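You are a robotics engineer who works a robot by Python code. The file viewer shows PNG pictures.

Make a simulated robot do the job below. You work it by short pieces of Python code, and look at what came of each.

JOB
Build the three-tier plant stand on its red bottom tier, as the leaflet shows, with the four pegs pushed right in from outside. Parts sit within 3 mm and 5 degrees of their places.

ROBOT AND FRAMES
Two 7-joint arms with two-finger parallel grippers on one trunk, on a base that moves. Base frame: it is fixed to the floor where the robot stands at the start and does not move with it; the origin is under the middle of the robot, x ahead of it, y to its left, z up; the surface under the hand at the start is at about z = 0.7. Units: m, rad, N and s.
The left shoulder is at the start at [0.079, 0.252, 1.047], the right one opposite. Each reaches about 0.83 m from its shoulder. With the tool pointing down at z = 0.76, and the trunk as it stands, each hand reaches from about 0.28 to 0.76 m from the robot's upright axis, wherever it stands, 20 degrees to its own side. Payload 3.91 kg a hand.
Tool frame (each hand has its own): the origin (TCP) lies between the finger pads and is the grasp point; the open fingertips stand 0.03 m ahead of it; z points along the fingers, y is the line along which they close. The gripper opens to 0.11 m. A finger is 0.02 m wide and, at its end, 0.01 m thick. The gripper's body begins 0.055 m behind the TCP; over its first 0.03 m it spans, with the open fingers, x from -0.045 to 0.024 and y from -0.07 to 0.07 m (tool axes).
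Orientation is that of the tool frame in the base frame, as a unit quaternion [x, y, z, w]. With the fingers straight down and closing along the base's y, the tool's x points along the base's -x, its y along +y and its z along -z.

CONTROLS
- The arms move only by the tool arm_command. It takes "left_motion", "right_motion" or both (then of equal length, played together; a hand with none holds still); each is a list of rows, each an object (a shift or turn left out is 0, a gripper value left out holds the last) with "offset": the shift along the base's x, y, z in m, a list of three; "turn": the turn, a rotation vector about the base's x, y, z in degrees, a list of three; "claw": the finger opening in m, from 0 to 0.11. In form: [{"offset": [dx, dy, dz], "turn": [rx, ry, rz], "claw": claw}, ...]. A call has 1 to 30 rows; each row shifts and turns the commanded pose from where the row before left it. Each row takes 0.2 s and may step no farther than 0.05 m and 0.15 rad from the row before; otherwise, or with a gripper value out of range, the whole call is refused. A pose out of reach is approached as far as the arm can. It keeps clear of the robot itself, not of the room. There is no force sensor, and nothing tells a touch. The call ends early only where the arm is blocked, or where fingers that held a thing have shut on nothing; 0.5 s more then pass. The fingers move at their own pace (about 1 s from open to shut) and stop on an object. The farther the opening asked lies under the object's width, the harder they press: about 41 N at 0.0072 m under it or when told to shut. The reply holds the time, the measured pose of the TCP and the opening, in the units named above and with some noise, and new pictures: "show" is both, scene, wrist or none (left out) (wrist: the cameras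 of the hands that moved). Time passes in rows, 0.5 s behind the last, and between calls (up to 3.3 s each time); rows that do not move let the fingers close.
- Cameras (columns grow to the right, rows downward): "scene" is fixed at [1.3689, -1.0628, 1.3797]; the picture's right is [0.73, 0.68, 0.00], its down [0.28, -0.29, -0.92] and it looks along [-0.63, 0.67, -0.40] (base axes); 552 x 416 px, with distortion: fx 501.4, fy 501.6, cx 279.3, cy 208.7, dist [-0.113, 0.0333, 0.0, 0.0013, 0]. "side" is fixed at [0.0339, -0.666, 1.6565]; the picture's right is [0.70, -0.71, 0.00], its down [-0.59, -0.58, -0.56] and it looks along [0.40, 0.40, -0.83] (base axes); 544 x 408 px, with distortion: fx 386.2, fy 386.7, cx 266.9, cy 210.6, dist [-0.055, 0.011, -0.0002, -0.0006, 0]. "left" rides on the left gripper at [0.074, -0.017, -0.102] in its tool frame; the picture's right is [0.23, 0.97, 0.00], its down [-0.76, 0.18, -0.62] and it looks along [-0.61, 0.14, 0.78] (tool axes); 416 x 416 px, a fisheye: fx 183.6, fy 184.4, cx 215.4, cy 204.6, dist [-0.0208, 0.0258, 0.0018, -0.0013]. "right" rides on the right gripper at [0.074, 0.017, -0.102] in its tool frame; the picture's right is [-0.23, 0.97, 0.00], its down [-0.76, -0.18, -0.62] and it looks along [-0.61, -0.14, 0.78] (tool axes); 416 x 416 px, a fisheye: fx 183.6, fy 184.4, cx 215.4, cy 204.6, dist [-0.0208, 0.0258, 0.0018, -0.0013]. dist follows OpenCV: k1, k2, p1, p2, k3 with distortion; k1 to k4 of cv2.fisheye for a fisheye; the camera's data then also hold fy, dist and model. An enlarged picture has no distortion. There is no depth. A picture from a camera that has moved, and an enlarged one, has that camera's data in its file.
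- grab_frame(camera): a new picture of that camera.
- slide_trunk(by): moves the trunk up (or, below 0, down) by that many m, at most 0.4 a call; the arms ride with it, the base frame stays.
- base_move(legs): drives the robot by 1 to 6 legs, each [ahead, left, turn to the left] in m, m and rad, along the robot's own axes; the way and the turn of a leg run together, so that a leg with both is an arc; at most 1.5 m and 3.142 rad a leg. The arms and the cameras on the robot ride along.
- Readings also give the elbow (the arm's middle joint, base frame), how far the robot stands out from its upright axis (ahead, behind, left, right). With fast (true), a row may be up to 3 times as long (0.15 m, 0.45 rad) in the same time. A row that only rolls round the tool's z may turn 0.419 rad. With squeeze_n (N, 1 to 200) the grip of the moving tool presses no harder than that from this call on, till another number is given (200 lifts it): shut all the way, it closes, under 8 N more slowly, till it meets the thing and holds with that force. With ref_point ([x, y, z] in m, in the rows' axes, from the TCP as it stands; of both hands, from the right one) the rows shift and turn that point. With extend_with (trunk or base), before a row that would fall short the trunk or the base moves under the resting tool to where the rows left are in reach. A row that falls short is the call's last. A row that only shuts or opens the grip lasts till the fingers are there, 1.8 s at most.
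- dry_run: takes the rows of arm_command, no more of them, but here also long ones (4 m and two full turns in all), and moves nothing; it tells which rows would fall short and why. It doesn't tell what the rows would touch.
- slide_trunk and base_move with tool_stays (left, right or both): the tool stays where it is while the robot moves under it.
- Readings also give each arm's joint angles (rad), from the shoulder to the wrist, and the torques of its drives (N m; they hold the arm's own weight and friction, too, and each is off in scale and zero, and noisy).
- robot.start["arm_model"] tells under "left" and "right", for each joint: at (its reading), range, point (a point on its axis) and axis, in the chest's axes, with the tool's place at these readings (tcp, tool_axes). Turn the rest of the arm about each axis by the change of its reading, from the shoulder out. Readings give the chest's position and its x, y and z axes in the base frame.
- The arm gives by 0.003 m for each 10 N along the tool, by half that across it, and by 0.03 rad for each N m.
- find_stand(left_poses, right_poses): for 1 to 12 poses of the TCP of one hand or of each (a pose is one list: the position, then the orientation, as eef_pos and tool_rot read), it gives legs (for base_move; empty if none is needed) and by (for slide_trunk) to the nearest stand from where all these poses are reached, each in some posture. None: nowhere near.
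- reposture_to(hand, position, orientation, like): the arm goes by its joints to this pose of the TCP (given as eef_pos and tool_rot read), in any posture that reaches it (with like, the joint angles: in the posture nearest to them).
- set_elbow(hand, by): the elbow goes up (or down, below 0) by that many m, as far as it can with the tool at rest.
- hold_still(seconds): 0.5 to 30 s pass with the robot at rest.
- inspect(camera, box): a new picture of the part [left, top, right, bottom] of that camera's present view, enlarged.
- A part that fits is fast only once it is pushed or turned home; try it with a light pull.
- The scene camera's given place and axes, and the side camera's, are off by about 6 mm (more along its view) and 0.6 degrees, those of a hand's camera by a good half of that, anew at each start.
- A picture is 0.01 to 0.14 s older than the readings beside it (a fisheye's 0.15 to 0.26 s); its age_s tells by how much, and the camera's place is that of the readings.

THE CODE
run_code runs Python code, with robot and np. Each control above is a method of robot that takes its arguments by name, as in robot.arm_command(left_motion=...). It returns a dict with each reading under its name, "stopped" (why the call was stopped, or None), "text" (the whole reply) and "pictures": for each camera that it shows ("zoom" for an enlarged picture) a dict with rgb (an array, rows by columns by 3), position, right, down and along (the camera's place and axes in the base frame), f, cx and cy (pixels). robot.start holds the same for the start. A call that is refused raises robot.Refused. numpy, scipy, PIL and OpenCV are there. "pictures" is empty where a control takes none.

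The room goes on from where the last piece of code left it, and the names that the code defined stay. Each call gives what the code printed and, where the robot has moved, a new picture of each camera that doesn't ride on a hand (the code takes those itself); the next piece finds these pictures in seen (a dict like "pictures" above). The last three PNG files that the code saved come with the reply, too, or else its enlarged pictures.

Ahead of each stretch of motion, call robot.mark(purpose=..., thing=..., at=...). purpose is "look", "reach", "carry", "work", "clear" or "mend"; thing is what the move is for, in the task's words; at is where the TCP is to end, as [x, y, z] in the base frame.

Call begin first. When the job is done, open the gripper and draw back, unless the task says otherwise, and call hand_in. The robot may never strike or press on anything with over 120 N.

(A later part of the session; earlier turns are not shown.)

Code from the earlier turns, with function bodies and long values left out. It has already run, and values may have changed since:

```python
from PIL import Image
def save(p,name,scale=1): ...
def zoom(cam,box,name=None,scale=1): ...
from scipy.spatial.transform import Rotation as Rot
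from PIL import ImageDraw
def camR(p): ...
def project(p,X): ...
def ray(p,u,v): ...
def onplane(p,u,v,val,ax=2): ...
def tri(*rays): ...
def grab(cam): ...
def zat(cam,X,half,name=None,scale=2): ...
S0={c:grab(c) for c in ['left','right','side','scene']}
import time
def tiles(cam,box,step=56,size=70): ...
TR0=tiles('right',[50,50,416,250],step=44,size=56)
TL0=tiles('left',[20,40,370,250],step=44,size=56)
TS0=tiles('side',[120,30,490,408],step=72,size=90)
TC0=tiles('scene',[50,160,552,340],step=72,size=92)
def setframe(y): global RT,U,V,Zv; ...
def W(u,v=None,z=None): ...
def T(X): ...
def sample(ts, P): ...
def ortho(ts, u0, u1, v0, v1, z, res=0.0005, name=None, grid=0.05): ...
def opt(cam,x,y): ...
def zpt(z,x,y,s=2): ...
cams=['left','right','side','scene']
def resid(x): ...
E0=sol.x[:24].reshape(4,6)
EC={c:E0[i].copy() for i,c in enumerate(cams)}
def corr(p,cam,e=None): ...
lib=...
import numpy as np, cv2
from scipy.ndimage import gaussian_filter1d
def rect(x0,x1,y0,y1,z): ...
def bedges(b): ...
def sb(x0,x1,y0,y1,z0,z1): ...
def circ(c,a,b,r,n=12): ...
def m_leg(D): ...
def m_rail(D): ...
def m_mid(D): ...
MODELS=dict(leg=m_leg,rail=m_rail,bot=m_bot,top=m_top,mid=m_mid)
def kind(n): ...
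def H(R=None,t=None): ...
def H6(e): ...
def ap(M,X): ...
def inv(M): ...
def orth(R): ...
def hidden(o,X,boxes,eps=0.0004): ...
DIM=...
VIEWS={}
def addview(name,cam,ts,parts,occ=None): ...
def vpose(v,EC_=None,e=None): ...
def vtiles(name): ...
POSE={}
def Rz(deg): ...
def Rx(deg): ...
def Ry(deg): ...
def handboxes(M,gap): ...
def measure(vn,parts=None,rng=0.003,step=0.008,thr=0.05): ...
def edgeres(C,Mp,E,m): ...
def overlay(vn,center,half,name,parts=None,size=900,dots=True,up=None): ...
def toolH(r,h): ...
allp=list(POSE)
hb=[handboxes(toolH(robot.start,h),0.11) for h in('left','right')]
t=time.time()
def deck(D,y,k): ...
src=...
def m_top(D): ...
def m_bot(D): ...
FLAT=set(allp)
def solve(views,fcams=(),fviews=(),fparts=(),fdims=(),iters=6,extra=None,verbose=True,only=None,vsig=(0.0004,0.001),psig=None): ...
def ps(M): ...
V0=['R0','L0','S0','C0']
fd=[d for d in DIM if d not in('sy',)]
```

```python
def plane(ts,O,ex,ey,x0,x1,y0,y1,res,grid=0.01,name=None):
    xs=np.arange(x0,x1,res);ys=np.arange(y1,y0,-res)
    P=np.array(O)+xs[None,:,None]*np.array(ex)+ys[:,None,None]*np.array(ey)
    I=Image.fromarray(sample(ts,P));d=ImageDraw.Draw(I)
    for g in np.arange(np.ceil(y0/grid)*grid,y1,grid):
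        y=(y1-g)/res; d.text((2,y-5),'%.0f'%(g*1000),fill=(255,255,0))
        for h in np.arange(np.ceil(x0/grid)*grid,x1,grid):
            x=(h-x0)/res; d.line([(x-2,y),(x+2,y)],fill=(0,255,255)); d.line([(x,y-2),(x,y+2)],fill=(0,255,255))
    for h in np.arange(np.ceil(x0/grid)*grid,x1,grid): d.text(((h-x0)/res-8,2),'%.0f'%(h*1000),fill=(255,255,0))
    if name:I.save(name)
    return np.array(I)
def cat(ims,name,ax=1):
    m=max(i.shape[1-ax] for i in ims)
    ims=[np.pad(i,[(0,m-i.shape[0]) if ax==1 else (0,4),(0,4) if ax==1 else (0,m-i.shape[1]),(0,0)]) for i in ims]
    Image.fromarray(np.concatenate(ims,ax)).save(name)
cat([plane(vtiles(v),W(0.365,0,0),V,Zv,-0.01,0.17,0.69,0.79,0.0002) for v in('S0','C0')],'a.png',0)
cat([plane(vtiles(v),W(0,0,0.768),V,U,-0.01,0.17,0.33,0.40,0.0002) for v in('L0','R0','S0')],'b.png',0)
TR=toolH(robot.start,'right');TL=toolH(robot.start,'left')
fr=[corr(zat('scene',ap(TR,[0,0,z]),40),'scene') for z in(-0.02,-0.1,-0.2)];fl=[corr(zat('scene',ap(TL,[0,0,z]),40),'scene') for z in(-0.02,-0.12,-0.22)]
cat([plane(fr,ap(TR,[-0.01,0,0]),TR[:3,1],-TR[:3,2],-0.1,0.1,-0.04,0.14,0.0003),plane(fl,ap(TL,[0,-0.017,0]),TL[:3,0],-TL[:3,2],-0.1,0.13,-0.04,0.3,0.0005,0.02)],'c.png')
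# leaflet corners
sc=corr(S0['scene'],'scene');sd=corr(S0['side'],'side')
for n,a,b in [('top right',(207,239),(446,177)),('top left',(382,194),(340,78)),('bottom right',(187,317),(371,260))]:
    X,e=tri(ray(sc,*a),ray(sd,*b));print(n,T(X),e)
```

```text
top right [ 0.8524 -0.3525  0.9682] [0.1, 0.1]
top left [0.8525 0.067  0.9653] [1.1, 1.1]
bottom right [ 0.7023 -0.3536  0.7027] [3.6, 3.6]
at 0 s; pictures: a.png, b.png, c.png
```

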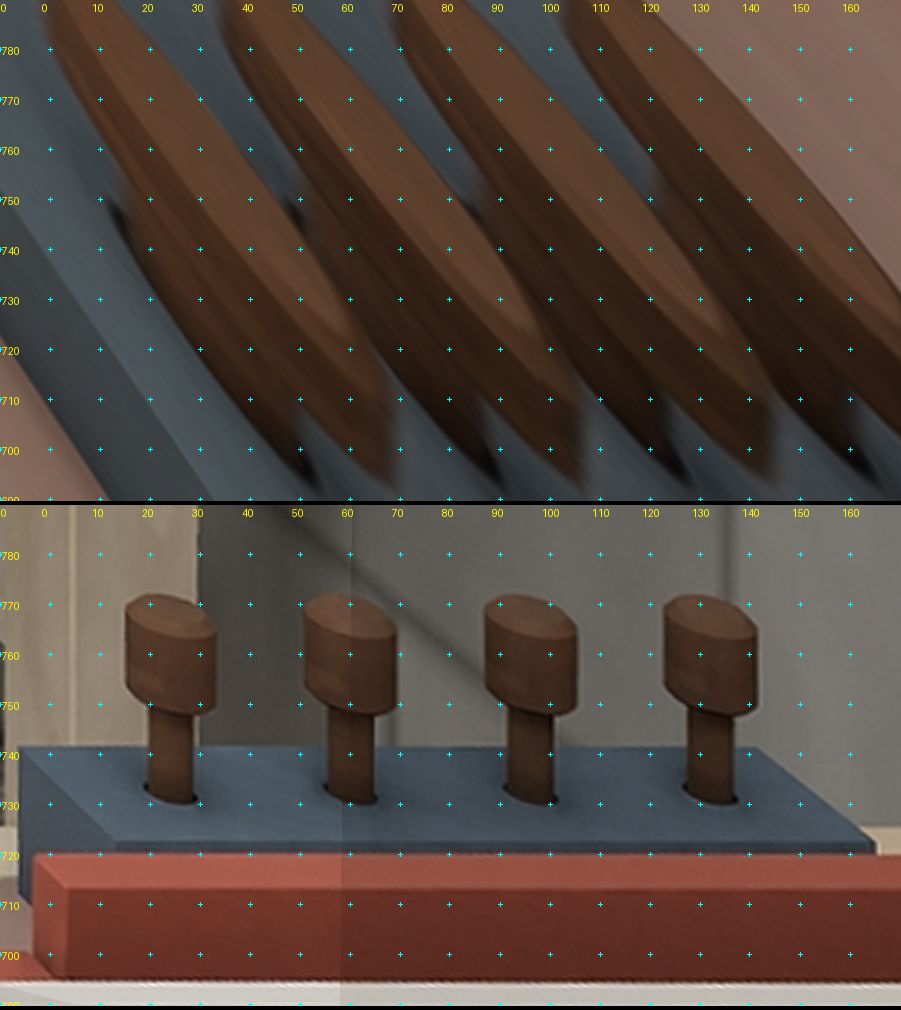

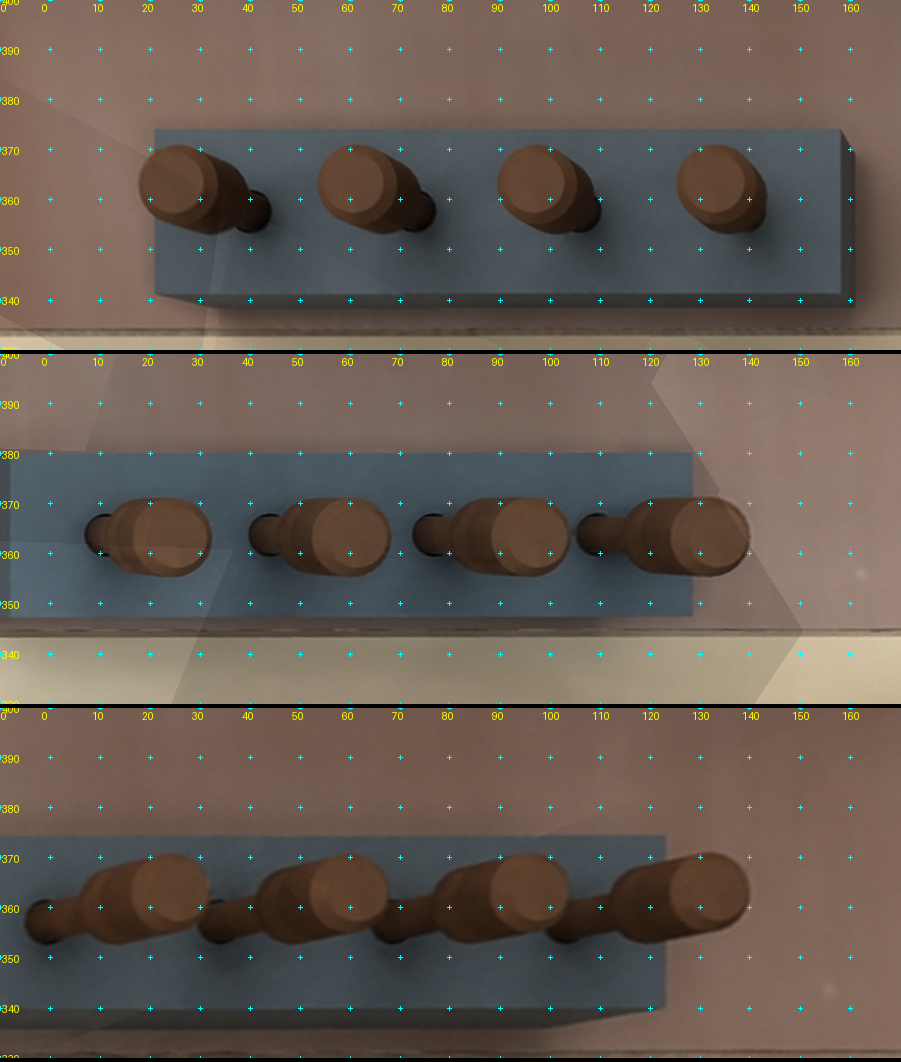

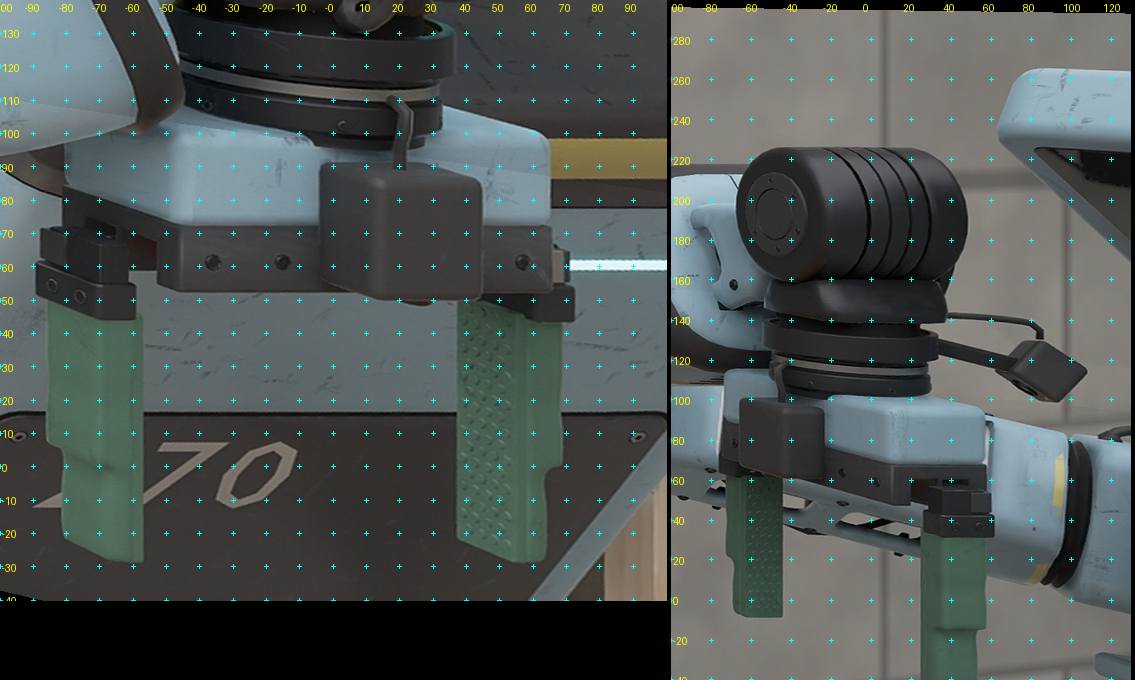

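```python
AM=robot.start['arm_model'];ST=dict(robot.start)
def chestH(r): return H(orth(np.array(r['chest axes']).T),r['chest position'])
def fk(h,q,CH=None,pts=False):
    m=AM[h];M=chestH(ST) if CH is None else CH;P=[];AX=[]
    for i in range(7):
        a=np.array(m['axis'][i]);a=a/np.linalg.norm(a);p=np.array(m['point'][i])
        P.append(ap(M,p));AX.append(M[:3,:3]@a)
        R=cv2.Rodrigues(a*(q[i]-m['at'][i]))[0];M=M@H(R,p-R@p)
    Tt=M@H(orth(np.array(m['tool_axes']).T),m['tcp'])
    return (Tt,np.array(P),np.array(AX)) if pts else Tt
for h in('left','right'): print(fk(h,ST[h+'_joint angles']))
def ik(h,M,q0,CH=None,n=150,center=0.15):
    rg=np.array(AM[h]['range']);q=np.array(q0,float);mid=rg.mean(1);hw=(rg[:,1]-rg[:,0])/2
    for it in range(n):
        Tt,P,AX=fk(h,q,CH,True)
        e=np.r_[M[:3,3]-Tt[:3,3],0.3*Rot.from_matrix(M[:3,:3]@Tt[:3,:3].T).as_rotvec()]
        J=np.r_[np.cross(AX,Tt[:3,3]-P).T,0.3*AX.T];Ji=J.T@np.linalg.inv(J@J.T+1e-4*np.eye(6))
        dq=Ji@e+(np.eye(7)-Ji@J)@(-center*((q-mid)/hw)**5*(it<n-10)*3)
        q=np.clip(q+dq*min(1,0.3/max(abs(dq).max(),1e-9)),rg[:,0],rg[:,1])
    return q,np.linalg.norm(e),np.minimum(q-rg[:,0],rg[:,1]-q).min(),P
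def TOOL(z,x,p):
    z=np.array(z,float);z/=np.linalg.norm(z);x=np.array(x,float);x-=z*(x@z);x/=np.linalg.norm(x)
    return H(RT@np.stack([x,np.cross(z,x),z],1),W(p))
def leggrip(al,s,d=0.015):
    # tool pose in the leg's frame; lying leg: y up, z toward -v
    a=np.radians(al);z=np.array([0,-np.cos(a),-np.sin(a)]);x=np.array([0,np.sin(a),-np.cos(a)])
    return H(np.stack([x,np.cross(z,x),z],1),np.array([0,0,s])-d*z)
def socket(a,b,dz=0,flip=True): return POSE['bot']@H(Rz(180) if flip else None,[a*0.08,b*0.165,dz])
def rep(n,h,M,q0,CH=None):
    q,e,mg,P=ik(h,M,q0,CH);print(n,'err %.4f margin %.2f'%(e,mg),np.round(q,2),'elb',np.round(T(P[3]),2),'wr',np.round(T(P[5]),2));return q
for al in(30,40):
    G=leggrip(al,0.15);q=ST['right_joint angles'];print(al)
    for i in range(4): q=rep('pick%d'%(i+1),'right',POSE['leg%d'%(i+1)]@G,q)
    for sg in(1,-1):
      for a,b in[(1,1),(-1,1),(1,-1),(-1,-1)]:
        q2=q.copy();q2[6]=np.clip(q2[6]+sg*3.1,-3,3);rep('place %d %d'%(a,b),'right',socket(a,b,0.02)@G,q2)
```

```text
[[-1.     -0.001   0.0003  0.4095]
 [-0.001   1.      0.0007  0.1346]
 [-0.0003  0.0007 -1.      1.06  ]
 [ 0.      0.      0.      1.    ]]
[[-1.      0.0007  0.0012  0.397 ]
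 [ 0.0007  1.     -0.     -0.2401]
 [-0.0012 -0.     -1.      1.0384]
 [ 0.      0.      0.      1.    ]]
30
pick1 err 0.0000 margin 0.34 [ 1.41  1.93 -1.57  2.18  2.07 -0.68  1.63] elb [ 0.16 -0.55  1.11] wr [ 0.37 -0.45  0.9 ]
pick2 err 0.0000 margin 0.50 [ 1.4   1.8  -1.45  2.01  2.11 -0.79  1.66] elb [ 0.2  -0.55  1.08] wr [ 0.43 -0.45  0.9 ]
pick3 err 0.0000 margin 0.67 [ 1.25  1.66 -1.2   1.84  2.11 -0.89  1.7 ] elb [ 0.23 -0.54  1.06] wr [ 0.48 -0.45  0.9 ]
pick4 err 0.0000 margin 0.88 [ 0.72  1.45 -0.46  1.62  1.98 -1.12  1.73] elb [ 0.26 -0.53  1.  ] wr [ 0.54 -0.45  0.9 ]
place 1 1 err 0.6391 margin 0.00 [ 2.24 -0.   -2.19  0.5   2.86 -1.18  3.  ] elb [ 0.46 -0.12  1.06] wr [0.7  0.06 1.02]
place -1 1 err 0.0000 margin 0.71 [ 1.71  0.33 -1.12  1.8   1.2  -0.89  0.  ] elb [ 0.45 -0.22  0.92] wr [0.48 0.07 1.02]
place 1 -1 err 0.5284 margin 0.00 [ 2.53  0.71 -2.57  1.08  2.86 -1.42  3.  ] elb [ 0.44 -0.36  1.12] wr [ 0.71 -0.29  1.  ]
place -1 -1 err 0.5952 margin 0.00 [ 2.97  1.07 -2.57  2.22  2.86 -0.43  3.  ] elb [ 0.35 -0.46  1.16] wr [ 0.48 -0.21  1.04]
place 1 1 err 0.0000 margin 0.56 [ 1.77  0.15 -0.91  1.11  1.54 -1.01 -0.67] elb [ 0.45 -0.17  0.94] wr [0.64 0.07 1.02]
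place -1 1 err 0.0000 margin 0.71 [ 1.7   0.33 -1.11  1.8   1.2  -0.89 -0.  ] elb [ 0.45 -0.22  0.92] wr [0.48 0.07 1.02]
place 1 -1 err 0.0000 margin 0.68 [ 1.4   0.83 -0.48  1.55  1.87 -1.33 -0.89] elb [ 0.39 -0.4   0.91] wr [ 0.64 -0.26  1.02]
place -1 -1 err 0.0000 margin 0.30 [ 0.89  1.03 -0.14  2.22  1.84 -1.15 -0.6 ] elb [ 0.29 -0.48  0.89] wr [ 0.48 -0.26  1.02]
40
pick1 err 0.0000 margin 0.44 [ 1.69  1.93 -1.83  2.07  2.3  -0.79  1.37] elb [ 0.15 -0.56  1.08] wr [ 0.37 -0.48  0.88]
pick2 err 0.0000 margin 0.50 [ 1.63  1.79 -1.7   1.91  2.36 -0.85  1.39] elb [ 0.19 -0.55  1.07] wr [ 0.43 -0.48  0.88]
pick3 err 0.0000 margin 0.48 [ 1.39  1.65 -1.39  1.75  2.38 -0.91  1.43] elb [ 0.23 -0.54  1.05] wr [ 0.48 -0.48  0.88]
pick4 err 0.0000 margin 0.67 [ 0.47  1.21  0.01  1.52  1.92 -1.34  1.66] elb [ 0.24 -0.52  0.93] wr [ 0.54 -0.48  0.88]
place 1 1 err 0.4591 margin 0.00 [ 2.64 -0.4   2.57  1.07 -1.56 -1.18  3.  ] elb [ 0.39 -0.04  1.17] wr [ 0.68 -0.02  1.09]
place -1 1 err 0.4151 margin 0.00 [ 2.97 -0.4   2.57  2.16 -1.46 -1.12  3.  ] elb [ 0.34 -0.05  1.26] wr [ 0.49 -0.21  1.05]
place 1 -1 err 0.5749 margin 0.00 [ 2.71  0.63 -2.57  1.21  2.86 -1.22  3.  ] elb [ 0.43 -0.34  1.17] wr [ 0.7  -0.22  1.08]
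place -1 -1 err 0.6167 margin 0.00 [ 2.97  0.99 -2.57  2.36  2.86 -0.19  3.  ] elb [ 0.36 -0.44  1.17] wr [ 0.44 -0.18  1.04]
place 1 1 err 0.0000 margin 0.53 [ 1.89  0.13 -1.01  1.04  1.52 -1.11 -0.59] elb [ 0.46 -0.15  0.98] wr [0.64 0.09 1.05]
place -1 1 err 0.0000 margin 0.69 [ 1.83  0.29 -1.18  1.74  1.27 -1.03  0.05] elb [ 0.46 -0.21  0.96] wr [0.48 0.09 1.05]
place 1 -1 err 0.0000 margin 0.68 [ 1.6   0.9  -0.73  1.56  1.85 -1.33 -0.82] elb [ 0.4  -0.41  0.95] wr [ 0.64 -0.24  1.05]
place -1 -1 err 0.0000 margin 0.29 [ 1.2   1.18 -0.46  2.23  1.82 -1.13 -0.49] elb [ 0.32 -0.49  0.95] wr [ 0.48 -0.24  1.05]
at 0 s; pictures: none, as the robot has not moved
```

```python
CMD={h:H(np.diag([-1.,1,-1]),fk(h,ST[h+'_joint angles'])[:3,3]) for h in('left','right')}
CLAW={'left':0.11,'right':0.11};LOG=[]
def rv(R): return Rot.from_matrix(R).as_rotvec()
def ex(w): return Rot.from_rotvec(w).as_matrix()
def sh(M,u=0,v=0,z=0): return H(M[:3,:3],M[:3,3]+W(u,v,z))
def path(h,wps,blend=2.0,start=None,claw0=None):
    # wps: (pose, speed m/row, claw or None)
    M0=CMD[h] if start is None else start;c0=CLAW[h] if claw0 is None else claw0;seg=[];t=0;Mp=M0;cp=c0
    for w in wps:
        M,sp=w[0],w[1];c=w[2] if len(w)>2 and w[2] is not None else cp
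        dp=M[:3,3]-Mp[:3,3];dw=rv(M[:3,:3]@Mp[:3,:3].T);d=max(np.linalg.norm(dp)/sp,np.linalg.norm(dw)/0.145,1e-3)
        seg.append((t,d,dp,dw,c-cp));t+=d;Mp=M;cp=c
    tot=t+blend;n=max(1,int(np.ceil(tot-1e-6)))
    def F(x): return np.where(x<0,0,x*x/2)
    out=[]
    for k in range(1,n+1):
        tt=k*tot/n;p=M0[:3,3].copy();R=M0[:3,:3];c=c0
        for t0,d,dp,dw,dc in seg:
            x=tt-t0;s=float((F(x)-F(x-d)-F(x-blend)+F(x-d-blend))/(d*blend)) if blend>0 else float(np.clip(x/d,0,1))
            p+=dp*s;R=ex(dw*s)@R;c+=dc*s
        out.append((H(R,p),float(np.clip(c,0,0.11))))
    return out
def rows(h,P,start=None):
    Mp=CMD[h] if start is None else start;cp=CLAW[h];out=[]
    for M,c in P:
        r={'offset':[float(x) for x in M[:3,3]-Mp[:3,3]],'turn':[float(x) for x in np.degrees(rv(M[:3,:3]@Mp[:3,:3].T))]}
        if abs(c-cp)>1e-6:r['claw']=round(c,5)
        out.append(r);Mp=M;cp=c
    return out
def dM(A,B): return 'dp%s mm dr%s deg'%(np.round(T(A[:3,3]-B[:3,3])*1000,1),np.round(np.degrees(T(rv(A[:3,:3]@B[:3,:3].T))),2))
def after(r,hs):
    global ST
    ST=r;rec=dict(r={k:v for k,v in r.items() if k!='pictures'},cmd={h:CMD[h].copy() for h in CMD},G={})
    for h in('left','right'):
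        p=grab(h);rec['G'][h]=H(orth(camR(p)),p['position'])
    LOG.append(rec)
    print('t',r['time_s'],'stopped',r['stopped'],'chest',r['chest position'])
    for h in hs: print(h,'at',T(r[h+'_eef_pos']),'read-cmd',dM(toolH(r,h),CMD[h]),'gap',r[h+'_finger_gap'],'\n  q',r[h+'_joint angles'],'tq',r[h+'_joint torques'])
def run(left=None,right=None,**kw):
    PP={h:list(P) for h,P in(('left',left),('right',right)) if P};n=max(len(P) for P in PP.values())
    for P in PP.values():P+=[P[-1]]*(n-len(P))
    assert n<=30,n
    r=robot.arm_command(**{h+'_motion':rows(h,P) for h,P in PP.items()},**kw)
    for h,P in PP.items():CMD[h],CLAW[h]=P[-1]
    if r['stopped']:print('!!!!',r['text'])
    after(r,list(PP));return r
def dry(h,P):
    r=robot.dry_run(**{h+'_motion':rows(h,P)});print(len(P),'rows:',r['text'][:600])
def surf(b,st=0.004):
    ax=[np.linspace(b[2*i],b[2*i+1],max(2,int((b[2*i+1]-b[2*i])/st)+1)) for i in range(3)]
    g=np.stack(np.meshgrid(*ax,indexing='ij'),-1);m=np.ones(g.shape[:3],bool);m[1:-1,1:-1,1:-1]=False;return g[m]
def handpts(h,gap):
    g=gap/2;cy=0.017 if h=='right' else -0.017
    return dict(fing=np.concatenate([surf(b,0.003) for s in(-1,1) for b in(sb(-.01,.01,s*g,s*(g+.01),0,.03),sb(-.01,.01,s*g,s*(g+.016),-.055,0))]),
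      body=np.concatenate([surf(b,0.006) for b in(sb(-.024,.024,-.07,.07,-.1,-.055),sb(-.045,0,-.025,.025,-.1,-.055),sb(-.045,.045,-.045,.045,-.235,-.1))]),
      cam=surf(sb(.04,.1,cy-.022,cy+.022,-.135,-.09),0.006))
def sdf(X,M,B):
    Y=ap(inv(M),X);d=np.full(len(X),9.)
    for b in B:
        q=np.maximum(np.array(b[0::2])-Y,Y-np.array(b[1::2]));d=np.minimum(d,np.linalg.norm(np.maximum(q,0),axis=1)+np.minimum(q.max(1),0))
    return d
ZT=0.7017
PEG0=[W(0.3633,v,0.768) for v in(0.0245,0.0603,0.0963,0.1323)]
STATIC=dict(table=(H(RT),[sb(.32,.93,-.53,.72,.6,ZT)]),leaflet=(H(RT@Ry(29.6),W(.70,0,.702)),[sb(0,.004,-.355,.068,0,.307)]),holder=(H(RT),[sb(.345,.382,.003,.154,.7,.732)]))
for i,p in enumerate(PEG0):STATIC['p%d'%i]=(H(RT,p),[sb(-.008,.008,-.008,.008,-.036,0)])
NOW=list(allp)
def clear(h,P,held=None,skip=(),gap=None,start=None,lim=0.03):
    sc={n:(POSE[n],MODELS[kind(n)](DIM)[0]) for n in NOW if n not in skip};sc.update({k:v for k,v in STATIC.items() if k not in skip})
    o='left' if h=='right' else 'right';sc['otherhand']=(CMD[o],[sb(-.01,.01,-CLAW[o]/2-.016,CLAW[o]/2+.016,-.055,.03),sb(-.045,.024,-.07,.07,-.1,-.055),sb(-.05,.05,-.05,.05,-.235,-.1),sb(.04,.1,-.04,.04,-.135,-.09)])
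    res={};q=ST[h+'_joint angles'];Mp=CMD[h] if start is None else start;mm=9;ee=0
    hp=np.concatenate([surf(b,0.005) for b in MODELS[held[0]](DIM)[0]]) if held else None
    for k,(M,c) in enumerate(P):
        q,e,mg,J=ik(h,M,q,n=25 if k else 100);mm=min(mm,mg);ee=max(ee,e)
        for Mi in(H(ex(rv(M[:3,:3]@Mp[:3,:3].T)/2)@Mp[:3,:3],(M[:3,3]+Mp[:3,3])/2),M):
            G={n:(ap(Mi,X),0) for n,X in handpts(h,gap or c).items()}
            if held:G['held']=(ap(Mi@held[1],hp),0)
            G['fore']=(np.linspace(J[3],J[5],14)[:-2],0.07)
            for a,(X,r0) in G.items():
                for n,(Mb,B) in sc.items():
                    if sdf(X.mean(0)[None],Mb,B)[0]>0.33:continue
                    d=sdf(X,Mb,B).min()-r0
                    if d<lim and d<res.get((a,n),(9,))[0]:res[a,n]=(d,k)
        Mp=M
    print('clear:',{a+'-'+n:(round(float(d)*1000),k) for (a,n),(d,k) in sorted(res.items(),key=lambda x:x[1])},'ik',round(mm,2),round(ee,4))
GL=leggrip(38,0.15,0.016)
pk=POSE['leg4']@GL
pre=sh(pk,0,-0.02,0.06)
P=path('right',[(pre,0.045,0.046)]);dry('right',P);clear('right',P)
clear('right',path('right',[(pk,0.02,0.046)],start=pre,claw0=.046),start=pre)
```

```text
16 rows: every row is in reach
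clear: {} ik 0.16 0.0
clear: {'fing-table': (5, 5), 'fing-leg3': (5, 5), 'fing-rail1': (9, 5), 'fing-leg4': (9, 3), 'body-leg4': (18, 5), 'body-rail1': (25, 5), 'body-leg3': (26, 5)} ik 0.57 0.0
at 0 s; pictures: scene, side
```

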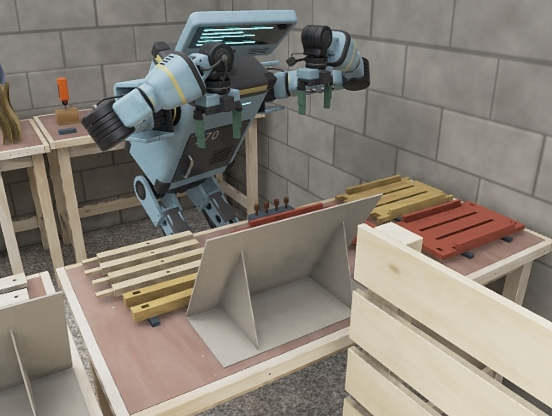

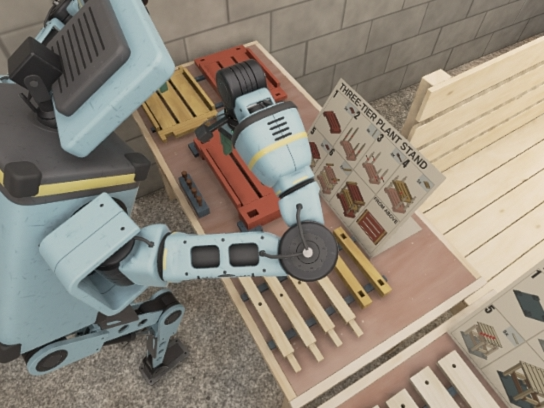

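```python
def mark(p,t,M): robot.mark(purpose=p,thing=t,at=[float(x) for x in M[:3,3]])
mark('reach','first leg',pk)
r=run(right=P)
print(r['text'])
save(grab('right'),'a.png',2)
for h,v in(('left','L0'),('right','R0')):
    print(h,(inv(toolH(robot.start,h))@VIEWS[v]['G'])[:3,3],(inv(toolH(r,h))@LOG[-1]['G'][h])[:3,3],(inv(CMD[h])@LOG[-1]['G'][h])[:3,3],(inv(fk(h,r[h+'_joint angles']))@LOG[-1]['G'][h])[:3,3])
```

```text
t 3.7 stopped None chest [0.0615, -0.0005, 1.0581]
right at [ 0.5429 -0.381   0.7963] read-cmd dp[1.1 0.5 0.2] mm dr[-0.04 -0.01  0.22] deg gap 0.0472 
  q [1.801, 1.588, -1.534, 1.571, 2.278, -1.178, 1.564] tq [10.23, 8.86, 11.2, -0.05, 0.6, -0.06, 0.16]
time_s: 3.7
left_eef_pos: [0.4116, 0.135, 1.0598]
left_tool_rot: [0.0, 1.0, 0.0, 0.0]
left_finger_gap: 0.1097
left_joint angles: [2.316, 0.562, -1.108, 1.965, -1.199, 2.011, -1.62]
left_joint torques: [16.34, -1.06, 6.45, -2.9, -0.06, -0.12, 0.3]
left_elbow: [0.3705, 0.405, 1.1079]
right_eef_pos: [0.4249, -0.5093, 0.7963]
right_tool_rot: [0.75, 0.576, 0.258, -0.198]
right_finger_gap: 0.0472
right_joint angles: [1.801, 1.588, -1.534, 1.571, 2.278, -1.178, 1.564]
right_joint torques: [10.23, 8.86, 11.2, -0.05, 0.6, -0.06, 0.16]
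right_elbow: [0.1023, -0.5873, 1.041]
right joints allow a turn about the tool's z of: [1.396, -4.538]
trunk travel left (down, up): [-0.309, 0.206]
robot x, y, heading: [0.0027, 0.0013, 0.003]
stands out: [0.475, 0.314, 0.48, 0.695]
chest position: [0.0615, -0.0005, 1.0581]
chest axes: [[0.8373, 0.0, -0.5468], [0.0, 1.0, 0.0], [0.5468, 0.0, 0.8373]]
left [ 0.0742 -0.0161 -0.0995] [ 0.0742 -0.0161 -0.0995] [ 0.0721 -0.0157 -0.0993] [ 0.0721 -0.0156 -0.0993]
right [ 0.0743  0.0188 -0.1005] [ 0.0751  0.0173 -0.0998] [ 0.0758  0.0183 -0.0995] [ 0.0747  0.0188 -0.1005]
at 4 s; pictures: scene, side, a.png
```

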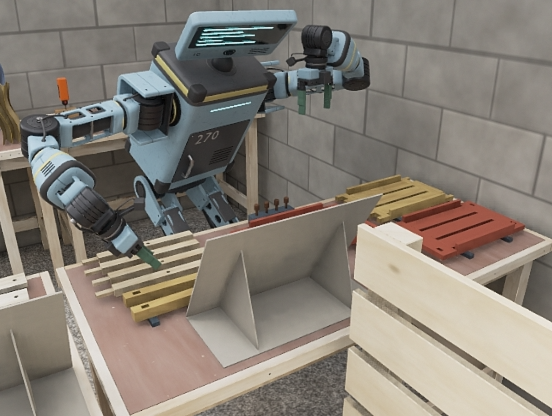

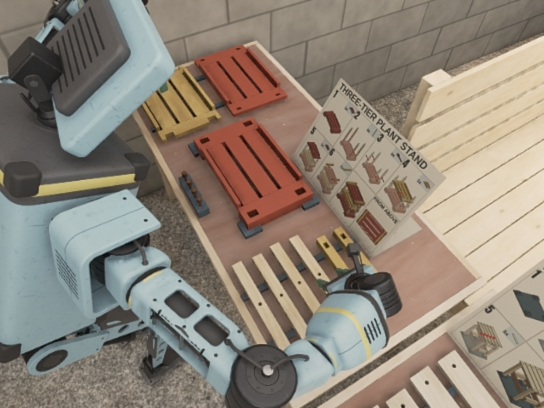

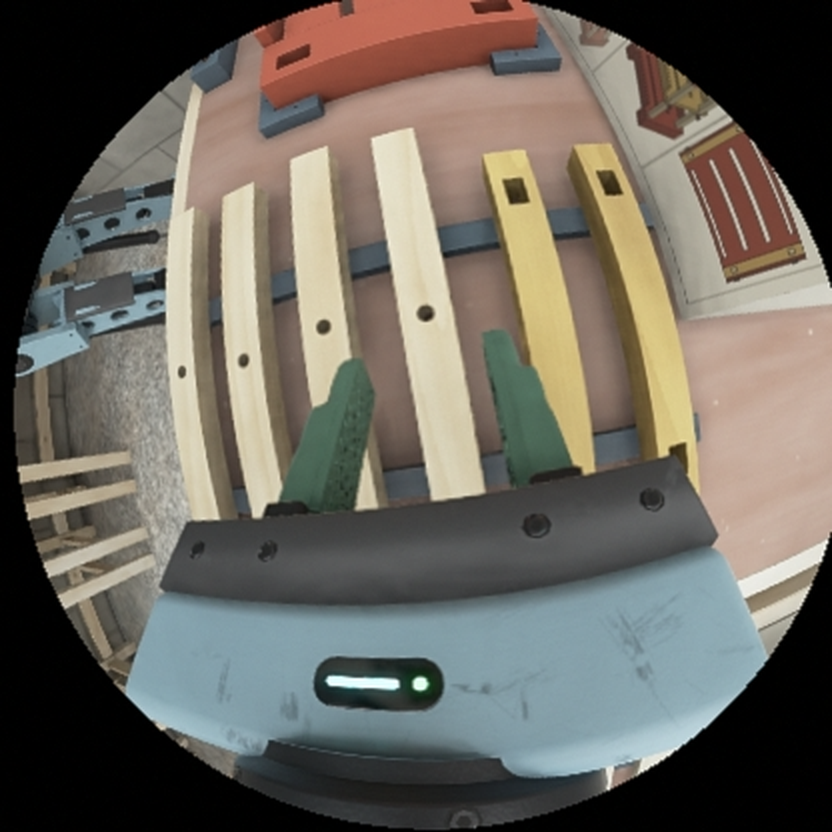

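```python
def partpts(n,st=0.01):
    E=np.array(MODELS[kind(n)](DIM)[1]);return ap(POSE[n],np.concatenate([np.linspace(e[0],e[1],max(2,int(np.linalg.norm(e[1]-e[0])/st))) for e in E]))
def shoot(name,cam,pts,size=None,parts=None,maxn=24):
    p0=grab(cam);p=corr(p0,cam);hand=cam in('left','right');Hh,Ww=p['rgb'].shape[:2]
    size=size or (72 if hand else 90);hx=size/2;hy=hx*Hh/Ww
    X=np.concatenate([partpts(x) if isinstance(x,str) else np.atleast_2d(x) for x in pts])
    occ=[handboxes(toolH(ST,h),ST[h+'_finger_gap']) for h in('left','right')]
    d=X-p['position'];X=X[(d@p['along']/np.linalg.norm(d,axis=1)>np.cos(np.radians(61)))]
    X=X[~hidden(p['position'],X,[(M,B[2:]) for M,B in occ])]
    uv=project(p,X);k=(uv.min(1)>3)&(uv[:,0]<Ww-3)&(uv[:,1]<Hh-3);X=X[k];uv=uv[k];ts=[]
    while len(X) and len(ts)<maxn:
        i=np.argmin(uv[:,1]+0.3*uv[:,0]);c=uv[i]
        s=1 if not hand else np.interp(np.hypot(c[0]-215,c[1]-205),[100,190],[1,0.55])
        nb=(abs(uv-c)<np.array([hx,hy])*s*1.3).all(1);c=np.clip((uv[nb].min(0)+uv[nb].max(0))/2,c-0.7*hy*s,c+0.7*hy*s)
        box=[int(max(0,c[0]-hx*s)),int(max(0,c[1]-hy*s)),int(min(Ww,c[0]+hx*s)),int(min(Hh,c[1]+hy*s))]
        cov=np.zeros(len(X),bool)
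        try:
            z=zoom(cam,box);ts.append(z);w=project(corr(z,cam),X);cov=(w.min(1)>25)&(w[:,0]<z['rgb'].shape[1]-25)&(w[:,1]<z['rgb'].shape[0]-25)
        except robot.Refused as e: pass
        cov[i]=True;cov|=(abs(uv-c)<np.array([hx,hy])*s*0.5).all(1);X=X[~cov];uv=uv[~cov]
    addview(name,cam,ts+[p0],parts or NOW,occ);VIEWS[name]['log']=len(LOG)-1
    return len(ts)
print(shoot('R1','right',['leg4','leg3','leg2','rail1','rail2','bot']),shoot('S1','side',['bot','top','mid']))
for rg in(0.008,0.003):
    measure('R1',rng=rg);solve(['R1'],fviews=['R1'],vsig=(0.003,0.01))
measure('R1',rng=0.002);measure('S1',rng=0.0007)
VA=V0+['R1','S1']
solve(VA,cams,['R0','L0','R1'],allp,fd,vsig=(0.0007,0.0015))
overlay('R1',W(0.54,-0.32,0.73),0.14,'a.png',size=1000);
```

```text
19 9
R1 [ 2.2 -0.3 -0.7  0.2  1.8  2. ] +- [0.2 0.2 0.1 0.7 0.8 0.4]
{'R1': (254, 286, 0.44)}
R1 [ 2.2 -0.1 -0.7  0.3  2.2  2. ] +- [0.2 0.2 0.1 0.6 0.8 0.4]
{'R1': (279, 291, 0.38)}
left [ 0.1  1.5  0.2  3.2 -0.8 -1.4] +- [0.9 1.1 1.8 1.5 1.7 1.8]
right [ 0.2 -2.8  0.8  1.4  0.3 -2.6] +- [0.8 0.9 1.6 1.1 1.2 1.6]
side [ 0.2 -1.2 -0.9  1.4 -1.4 -7.2] +- [0.9 0.8 1.8 0.3 0.9 1.3]
scene [-0.2 -4.7  8.1 -4.4  7.3 -0. ] +- [2.1 1.6 1.1 0.3 1.5 0.7]
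R0 [-0.2 -0.2 -0.   0.1 -0.8 -1.1] +- [0.7 0.6 0.5 1.1 1.2 1. ]
L0 [ 0.   0.1  0.   0.5 -0.1 -0.2] +- [0.7 0.7 0.7 1.4 1.4 1.4]
R1 [ 0.2 -0.1  0.1  0.1  0.9  0.7] +- [0.7 0.6 0.5 1.1 1.2 1.1]
bot T[0.5572 0.0795 0.7472] rot[ 0.    0.   -0.04] +- [1.  0.8 1.6 1.6]
leg1 T[ 0.367  -0.195   0.7239] rot[90.   -0.   -0.05] +- [0.8 0.7 1.6 1.6]
leg2 T[ 0.4249 -0.201   0.7238] rot[90.    0.   -0.06] +- [0.8 0.7 1.6 1.6]
leg3 T[ 0.4829 -0.195   0.7238] rot[90.    0.   -0.06] +- [0.8 0.7 1.6 1.6]
leg4 T[ 0.5409 -0.201   0.7238] rot[90.    0.   -0.04] +- [0.8 0.7 1.6 1.6]
rail1 T[ 0.6017 -0.3506  0.7394] rot[ 0.    0.   89.01] +- [0.8 0.7 1.6 1.7]
rail2 T[ 0.6616 -0.3506  0.7394] rot[ 0.    0.   90.98] +- [0.8 0.8 1.6 1.7]
top T[0.7373 0.5092 0.7293] rot[ 0.    0.   -1.05] +- [1.4 1.1 1.6 1.6]
mid T[0.4674 0.5094 0.7293] rot[0.   0.   0.96] +- [1.5 0.8 1.6 1.6]
{'l_a': np.float64(13.93), 'l_b': np.float64(9.94), 'l_L': np.float64(269.03), 'l_ta': np.float64(7.72), 'l_tb': np.float64(4.58), 'l_tl': np.float64(41.85), 'l_h': np.float64(129.43), 'l_r': np.float64(4.63), 'r_a': np.float64(109.54), 'r_b': np.float64(12.69), 'r_h': np.float64(25.07), 'sx': np.float64(79.95), 'h_a': np.float64(8.91), 'h_b': np.float64(5.81), 'd_1': np.float64(25.72), 'd_2': np.float64(38.26), 'd_h': np.float64(18.02), 'd_y': np.float64(127.84), 't_h': np.float64(14.55), 'b_a': np.float64(109.5), 'b_b': np.float64(189.56), 's_a': np.float64(14.94), 's_b': np.float64(10.92), 't_a': np.float64(109.59), 't_b': np.float64(183.72), 'm_a': np.float64(109.7), 'm_b': np.float64(174.75), 'm_n': np.float64(154.14), 'm_w': np.float64(15.11), 'd_w': np.float64(11.41), 'd_b': np.float64(109.61), 'd_t': np.float64(109.6), 'd_m': np.float64(109.65)}
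{'R0': (818, 827, 0.3), 'L0': (620, 629, 0.26), 'S0': (688, 714, 0.25), 'C0': (707, 735, 0.33), 'R1': (281, 292, 0.35), 'S1': (776, 819, 0.3)}
at 4 s; pictures: a.png
```

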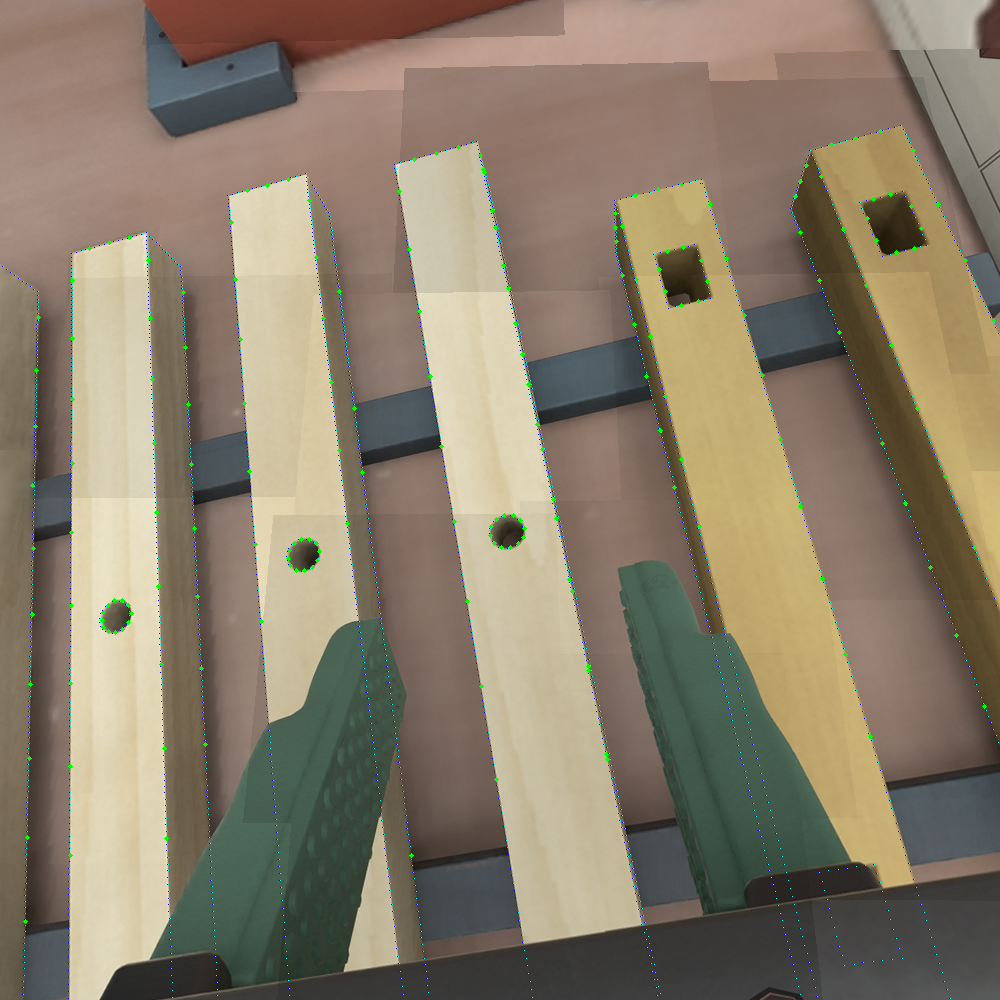

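```python
shoot('C1','scene',[ap(CMD['right'],[0,0,0.0])],size=60);
M=CMD['right']
def fplanes(vn,M,g,res=0.00015):
    ts=vtiles(vn);o=ap(inv(M),ts[0]['position']);sx=np.sign(o[0]);sy=-np.sign(o[1])
    return [plane(ts,ap(M,[0.01*sx,0,0]),M[:3,1],M[:3,2],-g-0.02,g+0.02,-0.02,0.04,res,0.005),plane(ts,ap(M,[0,sy*g,0]),M[:3,0],M[:3,2],-0.02,0.02,-0.02,0.04,res,0.005)]
cat(fplanes('R1',M,0.0236),'a.png');cat(fplanes('C1',M,0.0236),'b.png');cat(fplanes('R0',fk('right',robot.start['right_joint angles']),0.055),'c.png')
print((inv(M)@vpose(VIEWS['R1']))[:3,3])
```

```text
[ 0.0774  0.0191 -0.097 ]
at 4 s; pictures: a.png, b.png, c.png
```

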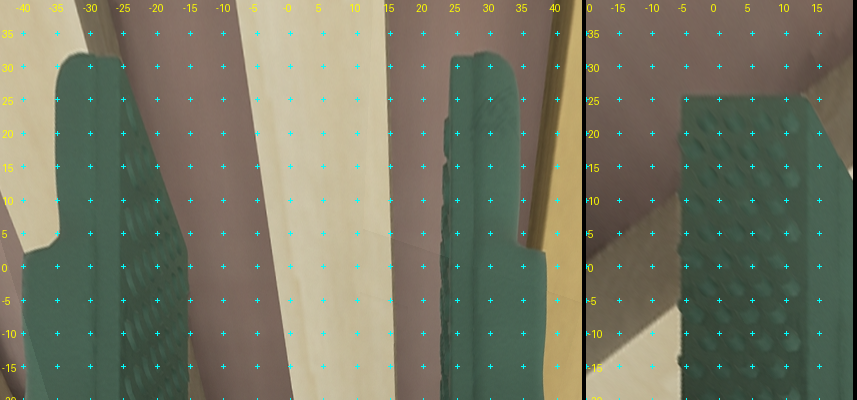

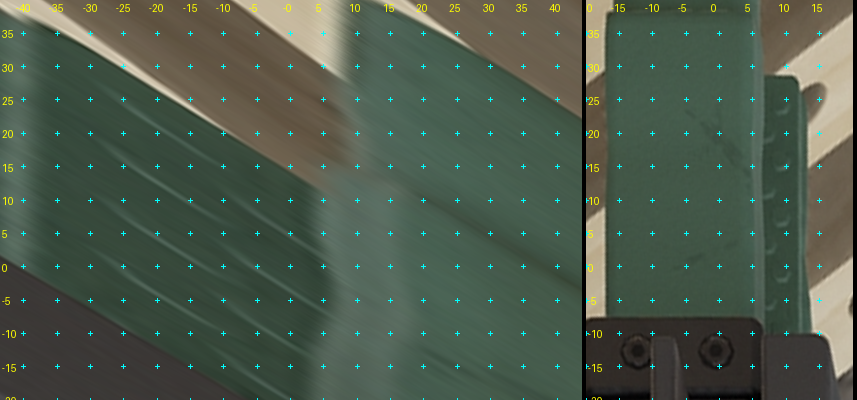

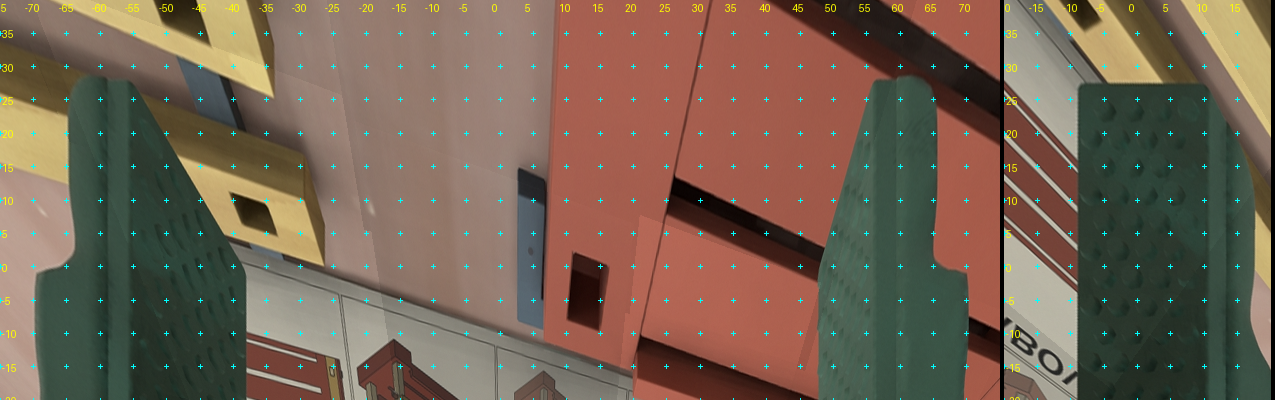

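```python
CT={}
a=inv(fk('right',robot.start['right_joint angles'])@H(None,[0.0007,0.0002,0]))@vpose(VIEWS['R0']);b=inv(CMD['right']@H(None,[0.0023,-0.0007,0]))@vpose(VIEWS['R1'])
print(a[:3,3],b[:3,3],np.degrees(rv(a[:3,:3]@b[:3,:3].T)))
CT['right']=H(a[:3,:3],(a[:3,3]+b[:3,3])/2)
CT['left']=inv(fk('left',robot.start['left_joint angles']))@vpose(VIEWS['L0'])
def act(vn): return vpose(VIEWS[vn])@inv(CT[VIEWS[vn]['cam']])
def actG(h): return LOG[-1]['G'][h]@H6(EC[h])@inv(CT[h])
def tocmd(h,goal,actual):
    return H(goal[:3,:3]@actual[:3,:3].T@CMD[h][:3,:3],goal[:3,3]+CMD[h][:3,3]-actual[:3,3])
GL=leggrip(38,0.15,0.015)
print(dM(act('R1'),CMD['right']))
pk=tocmd('right',POSE['leg4']@GL,act('R1'))
P=path('right',[(pk,0.02)]);P+=[(pk,0.0)]
r=run(right=P)
print('G-cmd',dM(actG('right'),CMD['right']))
POSE['leg4_g']=POSE['leg4'].copy();NOW[NOW.index('leg4')]='leg4_g'
print(shoot('R2','right',['leg4_g','leg3','rail1'],size=100),shoot('C2','scene',['leg4_g']),shoot('S2','side',['leg4_g']))
def locate(vn,parts,rs=(0.008,0.003,0.002),v=True):
    for rg in rs:
        measure(vn,parts,rng=rg);solve([vn],fviews=[vn],vsig=(0.002,0.005),only=parts,verbose=v and rg==rs[-1],iters=4)
def fitpart(n,vs,rs=(0.008,0.003,0.002),psig=None):
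    n=[n] if isinstance(n,str) else n
    for rg in rs:
        for vn in vs:measure(vn,n,rng=rg if vn[0] in'RL' else rg/2.5)
        solve(vs,fparts=n,only=n,verbose=rg==rs[-1],iters=4,psig=psig)
locate('R2',['leg3','leg2','rail1','rail2']);fitpart('leg4_g',['R2','C2','S2'])
print('grip',dM(act('R2'),POSE['leg4_g']@GL))
overlay('R2',W(0.54,-0.31,0.73),0.11,'a.png',size=900);
```

```text
[ 0.0746  0.0196 -0.0979] [ 0.0751  0.0198 -0.097 ] [-0.0423  0.2624  0.0876]
dp[-0.6  1.7  1.2] mm dr[-0.26 -0.02  0.1 ] deg
t 6.0 stopped None chest [0.0615, -0.0005, 1.0581]
right at [ 0.5423 -0.3611  0.7344] read-cmd dp[1.  0.9 0. ] mm dr[ 0.06 -0.27  0.1 ] deg gap 0.0274 
  q [1.689, 1.508, -1.588, 1.536, 2.325, -1.023, 1.473] tq [11.28, 10.76, 10.11, 0.5, 0.43, -0.04, 0.18]
G-cmd dp[0.3 1.1 1. ] mm dr[-0.04 -0.22  0.16] deg
12 2 2
R2 [-0.3  0.1  0.2 -1.4  0.6  0.5] +- [0.2 0.3 0.1 1.5 1.2 0.8]
{'R2': (153, 154, 0.43)}
leg4_g T[ 0.5413 -0.201   0.7237] rot[90.05  1.09  0.03] +- [0.2 0.1 0.2 2.5 8.3 1.4]
{'R2': (34, 35, 0.31), 'C2': (50, 55, 0.45), 'S2': (32, 34, 0.27)}
grip dp[-0.2 -0.8 -0.2] mm dr[ 0.09 -1.31 -0.02] deg
at 6 s; pictures: scene, side, a.png
```

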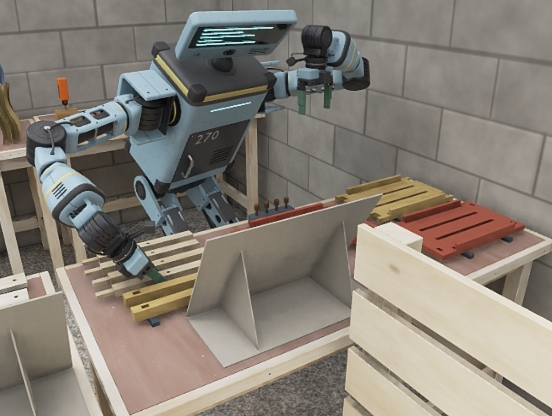

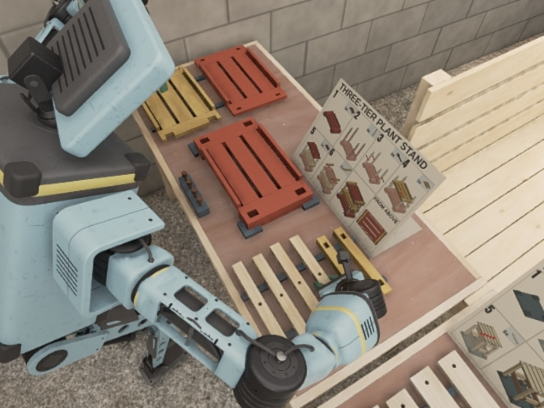

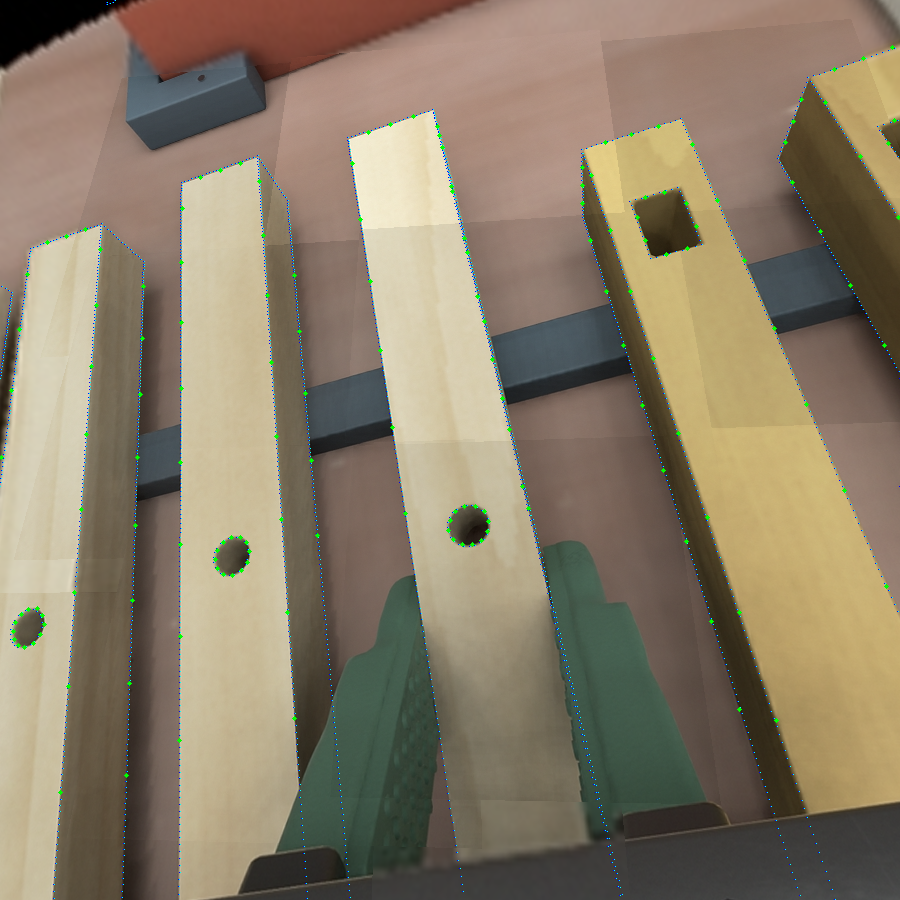

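```python
def swing(A,B,axis,ang,lift,over,n=8,zf=None,uf=None):
    a=sh(A,*lift);b=sh(B,*over);w=[(a,0.03)]
    Rr=B[:3,:3]@(ex(axis*ang)@A[:3,:3]).T
    for k in range(1,n+1):
        s=k/n;p=a[:3,3]*(1-s)+b[:3,3]*s;p[2]=a[2,3]+(b[2,3]-a[2,3])*(1-(1-s)**2)
        if zf:p[2]+=zf(s)
        if uf:p+=U*uf(s)
        w.append((H(ex(rv(Rr)*s)@ex(axis*ang*s)@A[:3,:3],p),0.048))
    return w+[(B,0.018)]
AXL=W(0,1,-1)/np.sqrt(2)
def inhand(vn,n): return inv(POSE[n])@act(vn)
goal=socket(1,1,0.012)@GL
goal=tocmd('right',goal,act('R2'))
P=path('right',swing(CMD['right'],goal,AXL,np.pi,(0,0,0.04),(0,0,0.025)))
dry('right',P);clear('right',P,held=('leg',inv(GL)),skip=['leg4_g'],gap=0.028,lim=0.05)
```

```text
27 rows: right hand would fall short: row 12, 13, 14, 15, 16, 17, 18, 19, 20, 21, 22, 23, 24, 25 (row 12: joint 3, 7 at its end (1 is at the shoulder); short by 0.025 m and 0.122 rad; another posture of the arm reaches the last pose; with extend_with the robot looks for a place from which the rows are in reach)
clear: {'fing-table': (7, 0), 'held-bot': (11, 26), 'held-table': (14, 0), 'fing-leg3': (15, 0), 'fing-rail1': (17, 0), 'body-rail1': (26, 0), 'body-leg3': (28, 0), 'held-leg3': (30, 1), 'held-rail1': (32, 0), 'body-leg2': (46, 0), 'body-rail2': (47, 0), 'held-leaflet': (48, 16)} ik 0.0 0.6857
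at 6 s; pictures: scene, side
```

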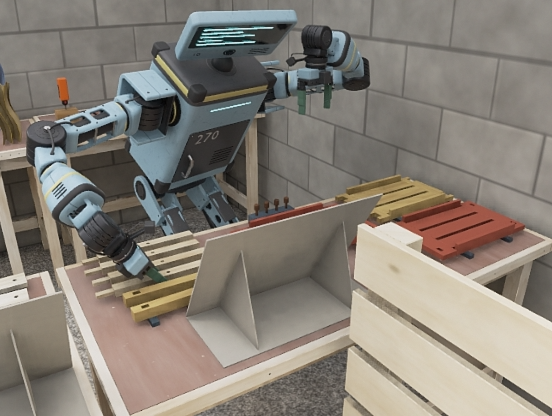

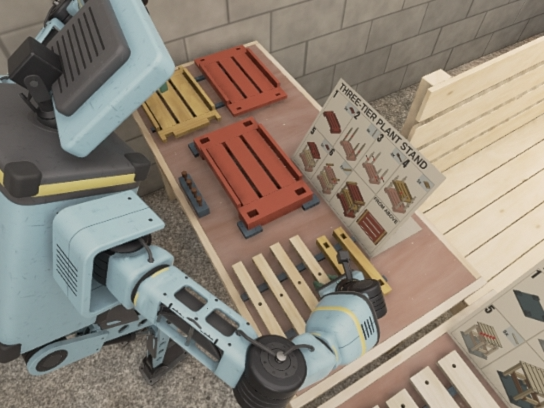

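```python
P=path('right',swing(CMD['right'],goal,AXL,-np.pi,(0,0,0.04),(0,0,0.025)))
dry('right',P);clear('right',P,held=('leg',inv(GL)),skip=['leg4_g'],gap=0.028,lim=0.08)
```

```text
27 rows: every row is in reach
clear: {'fing-table': (6, 0), 'held-bot': (11, 26), 'held-table': (14, 0), 'fing-leg3': (15, 0), 'fing-rail1': (17, 0), 'body-rail1': (26, 0), 'body-leg3': (28, 0), 'held-rail1': (28, 2), 'held-leg3': (30, 1), 'body-leg2': (46, 0), 'body-rail2': (47, 0), 'body-table': (52, 0), 'fing-leg2': (73, 0), 'held-rail2': (76, 4), 'fing-rail2': (78, 0), 'held-top': (79, 26)} ik 0.54 0.0
at 6 s; pictures: scene, side
```

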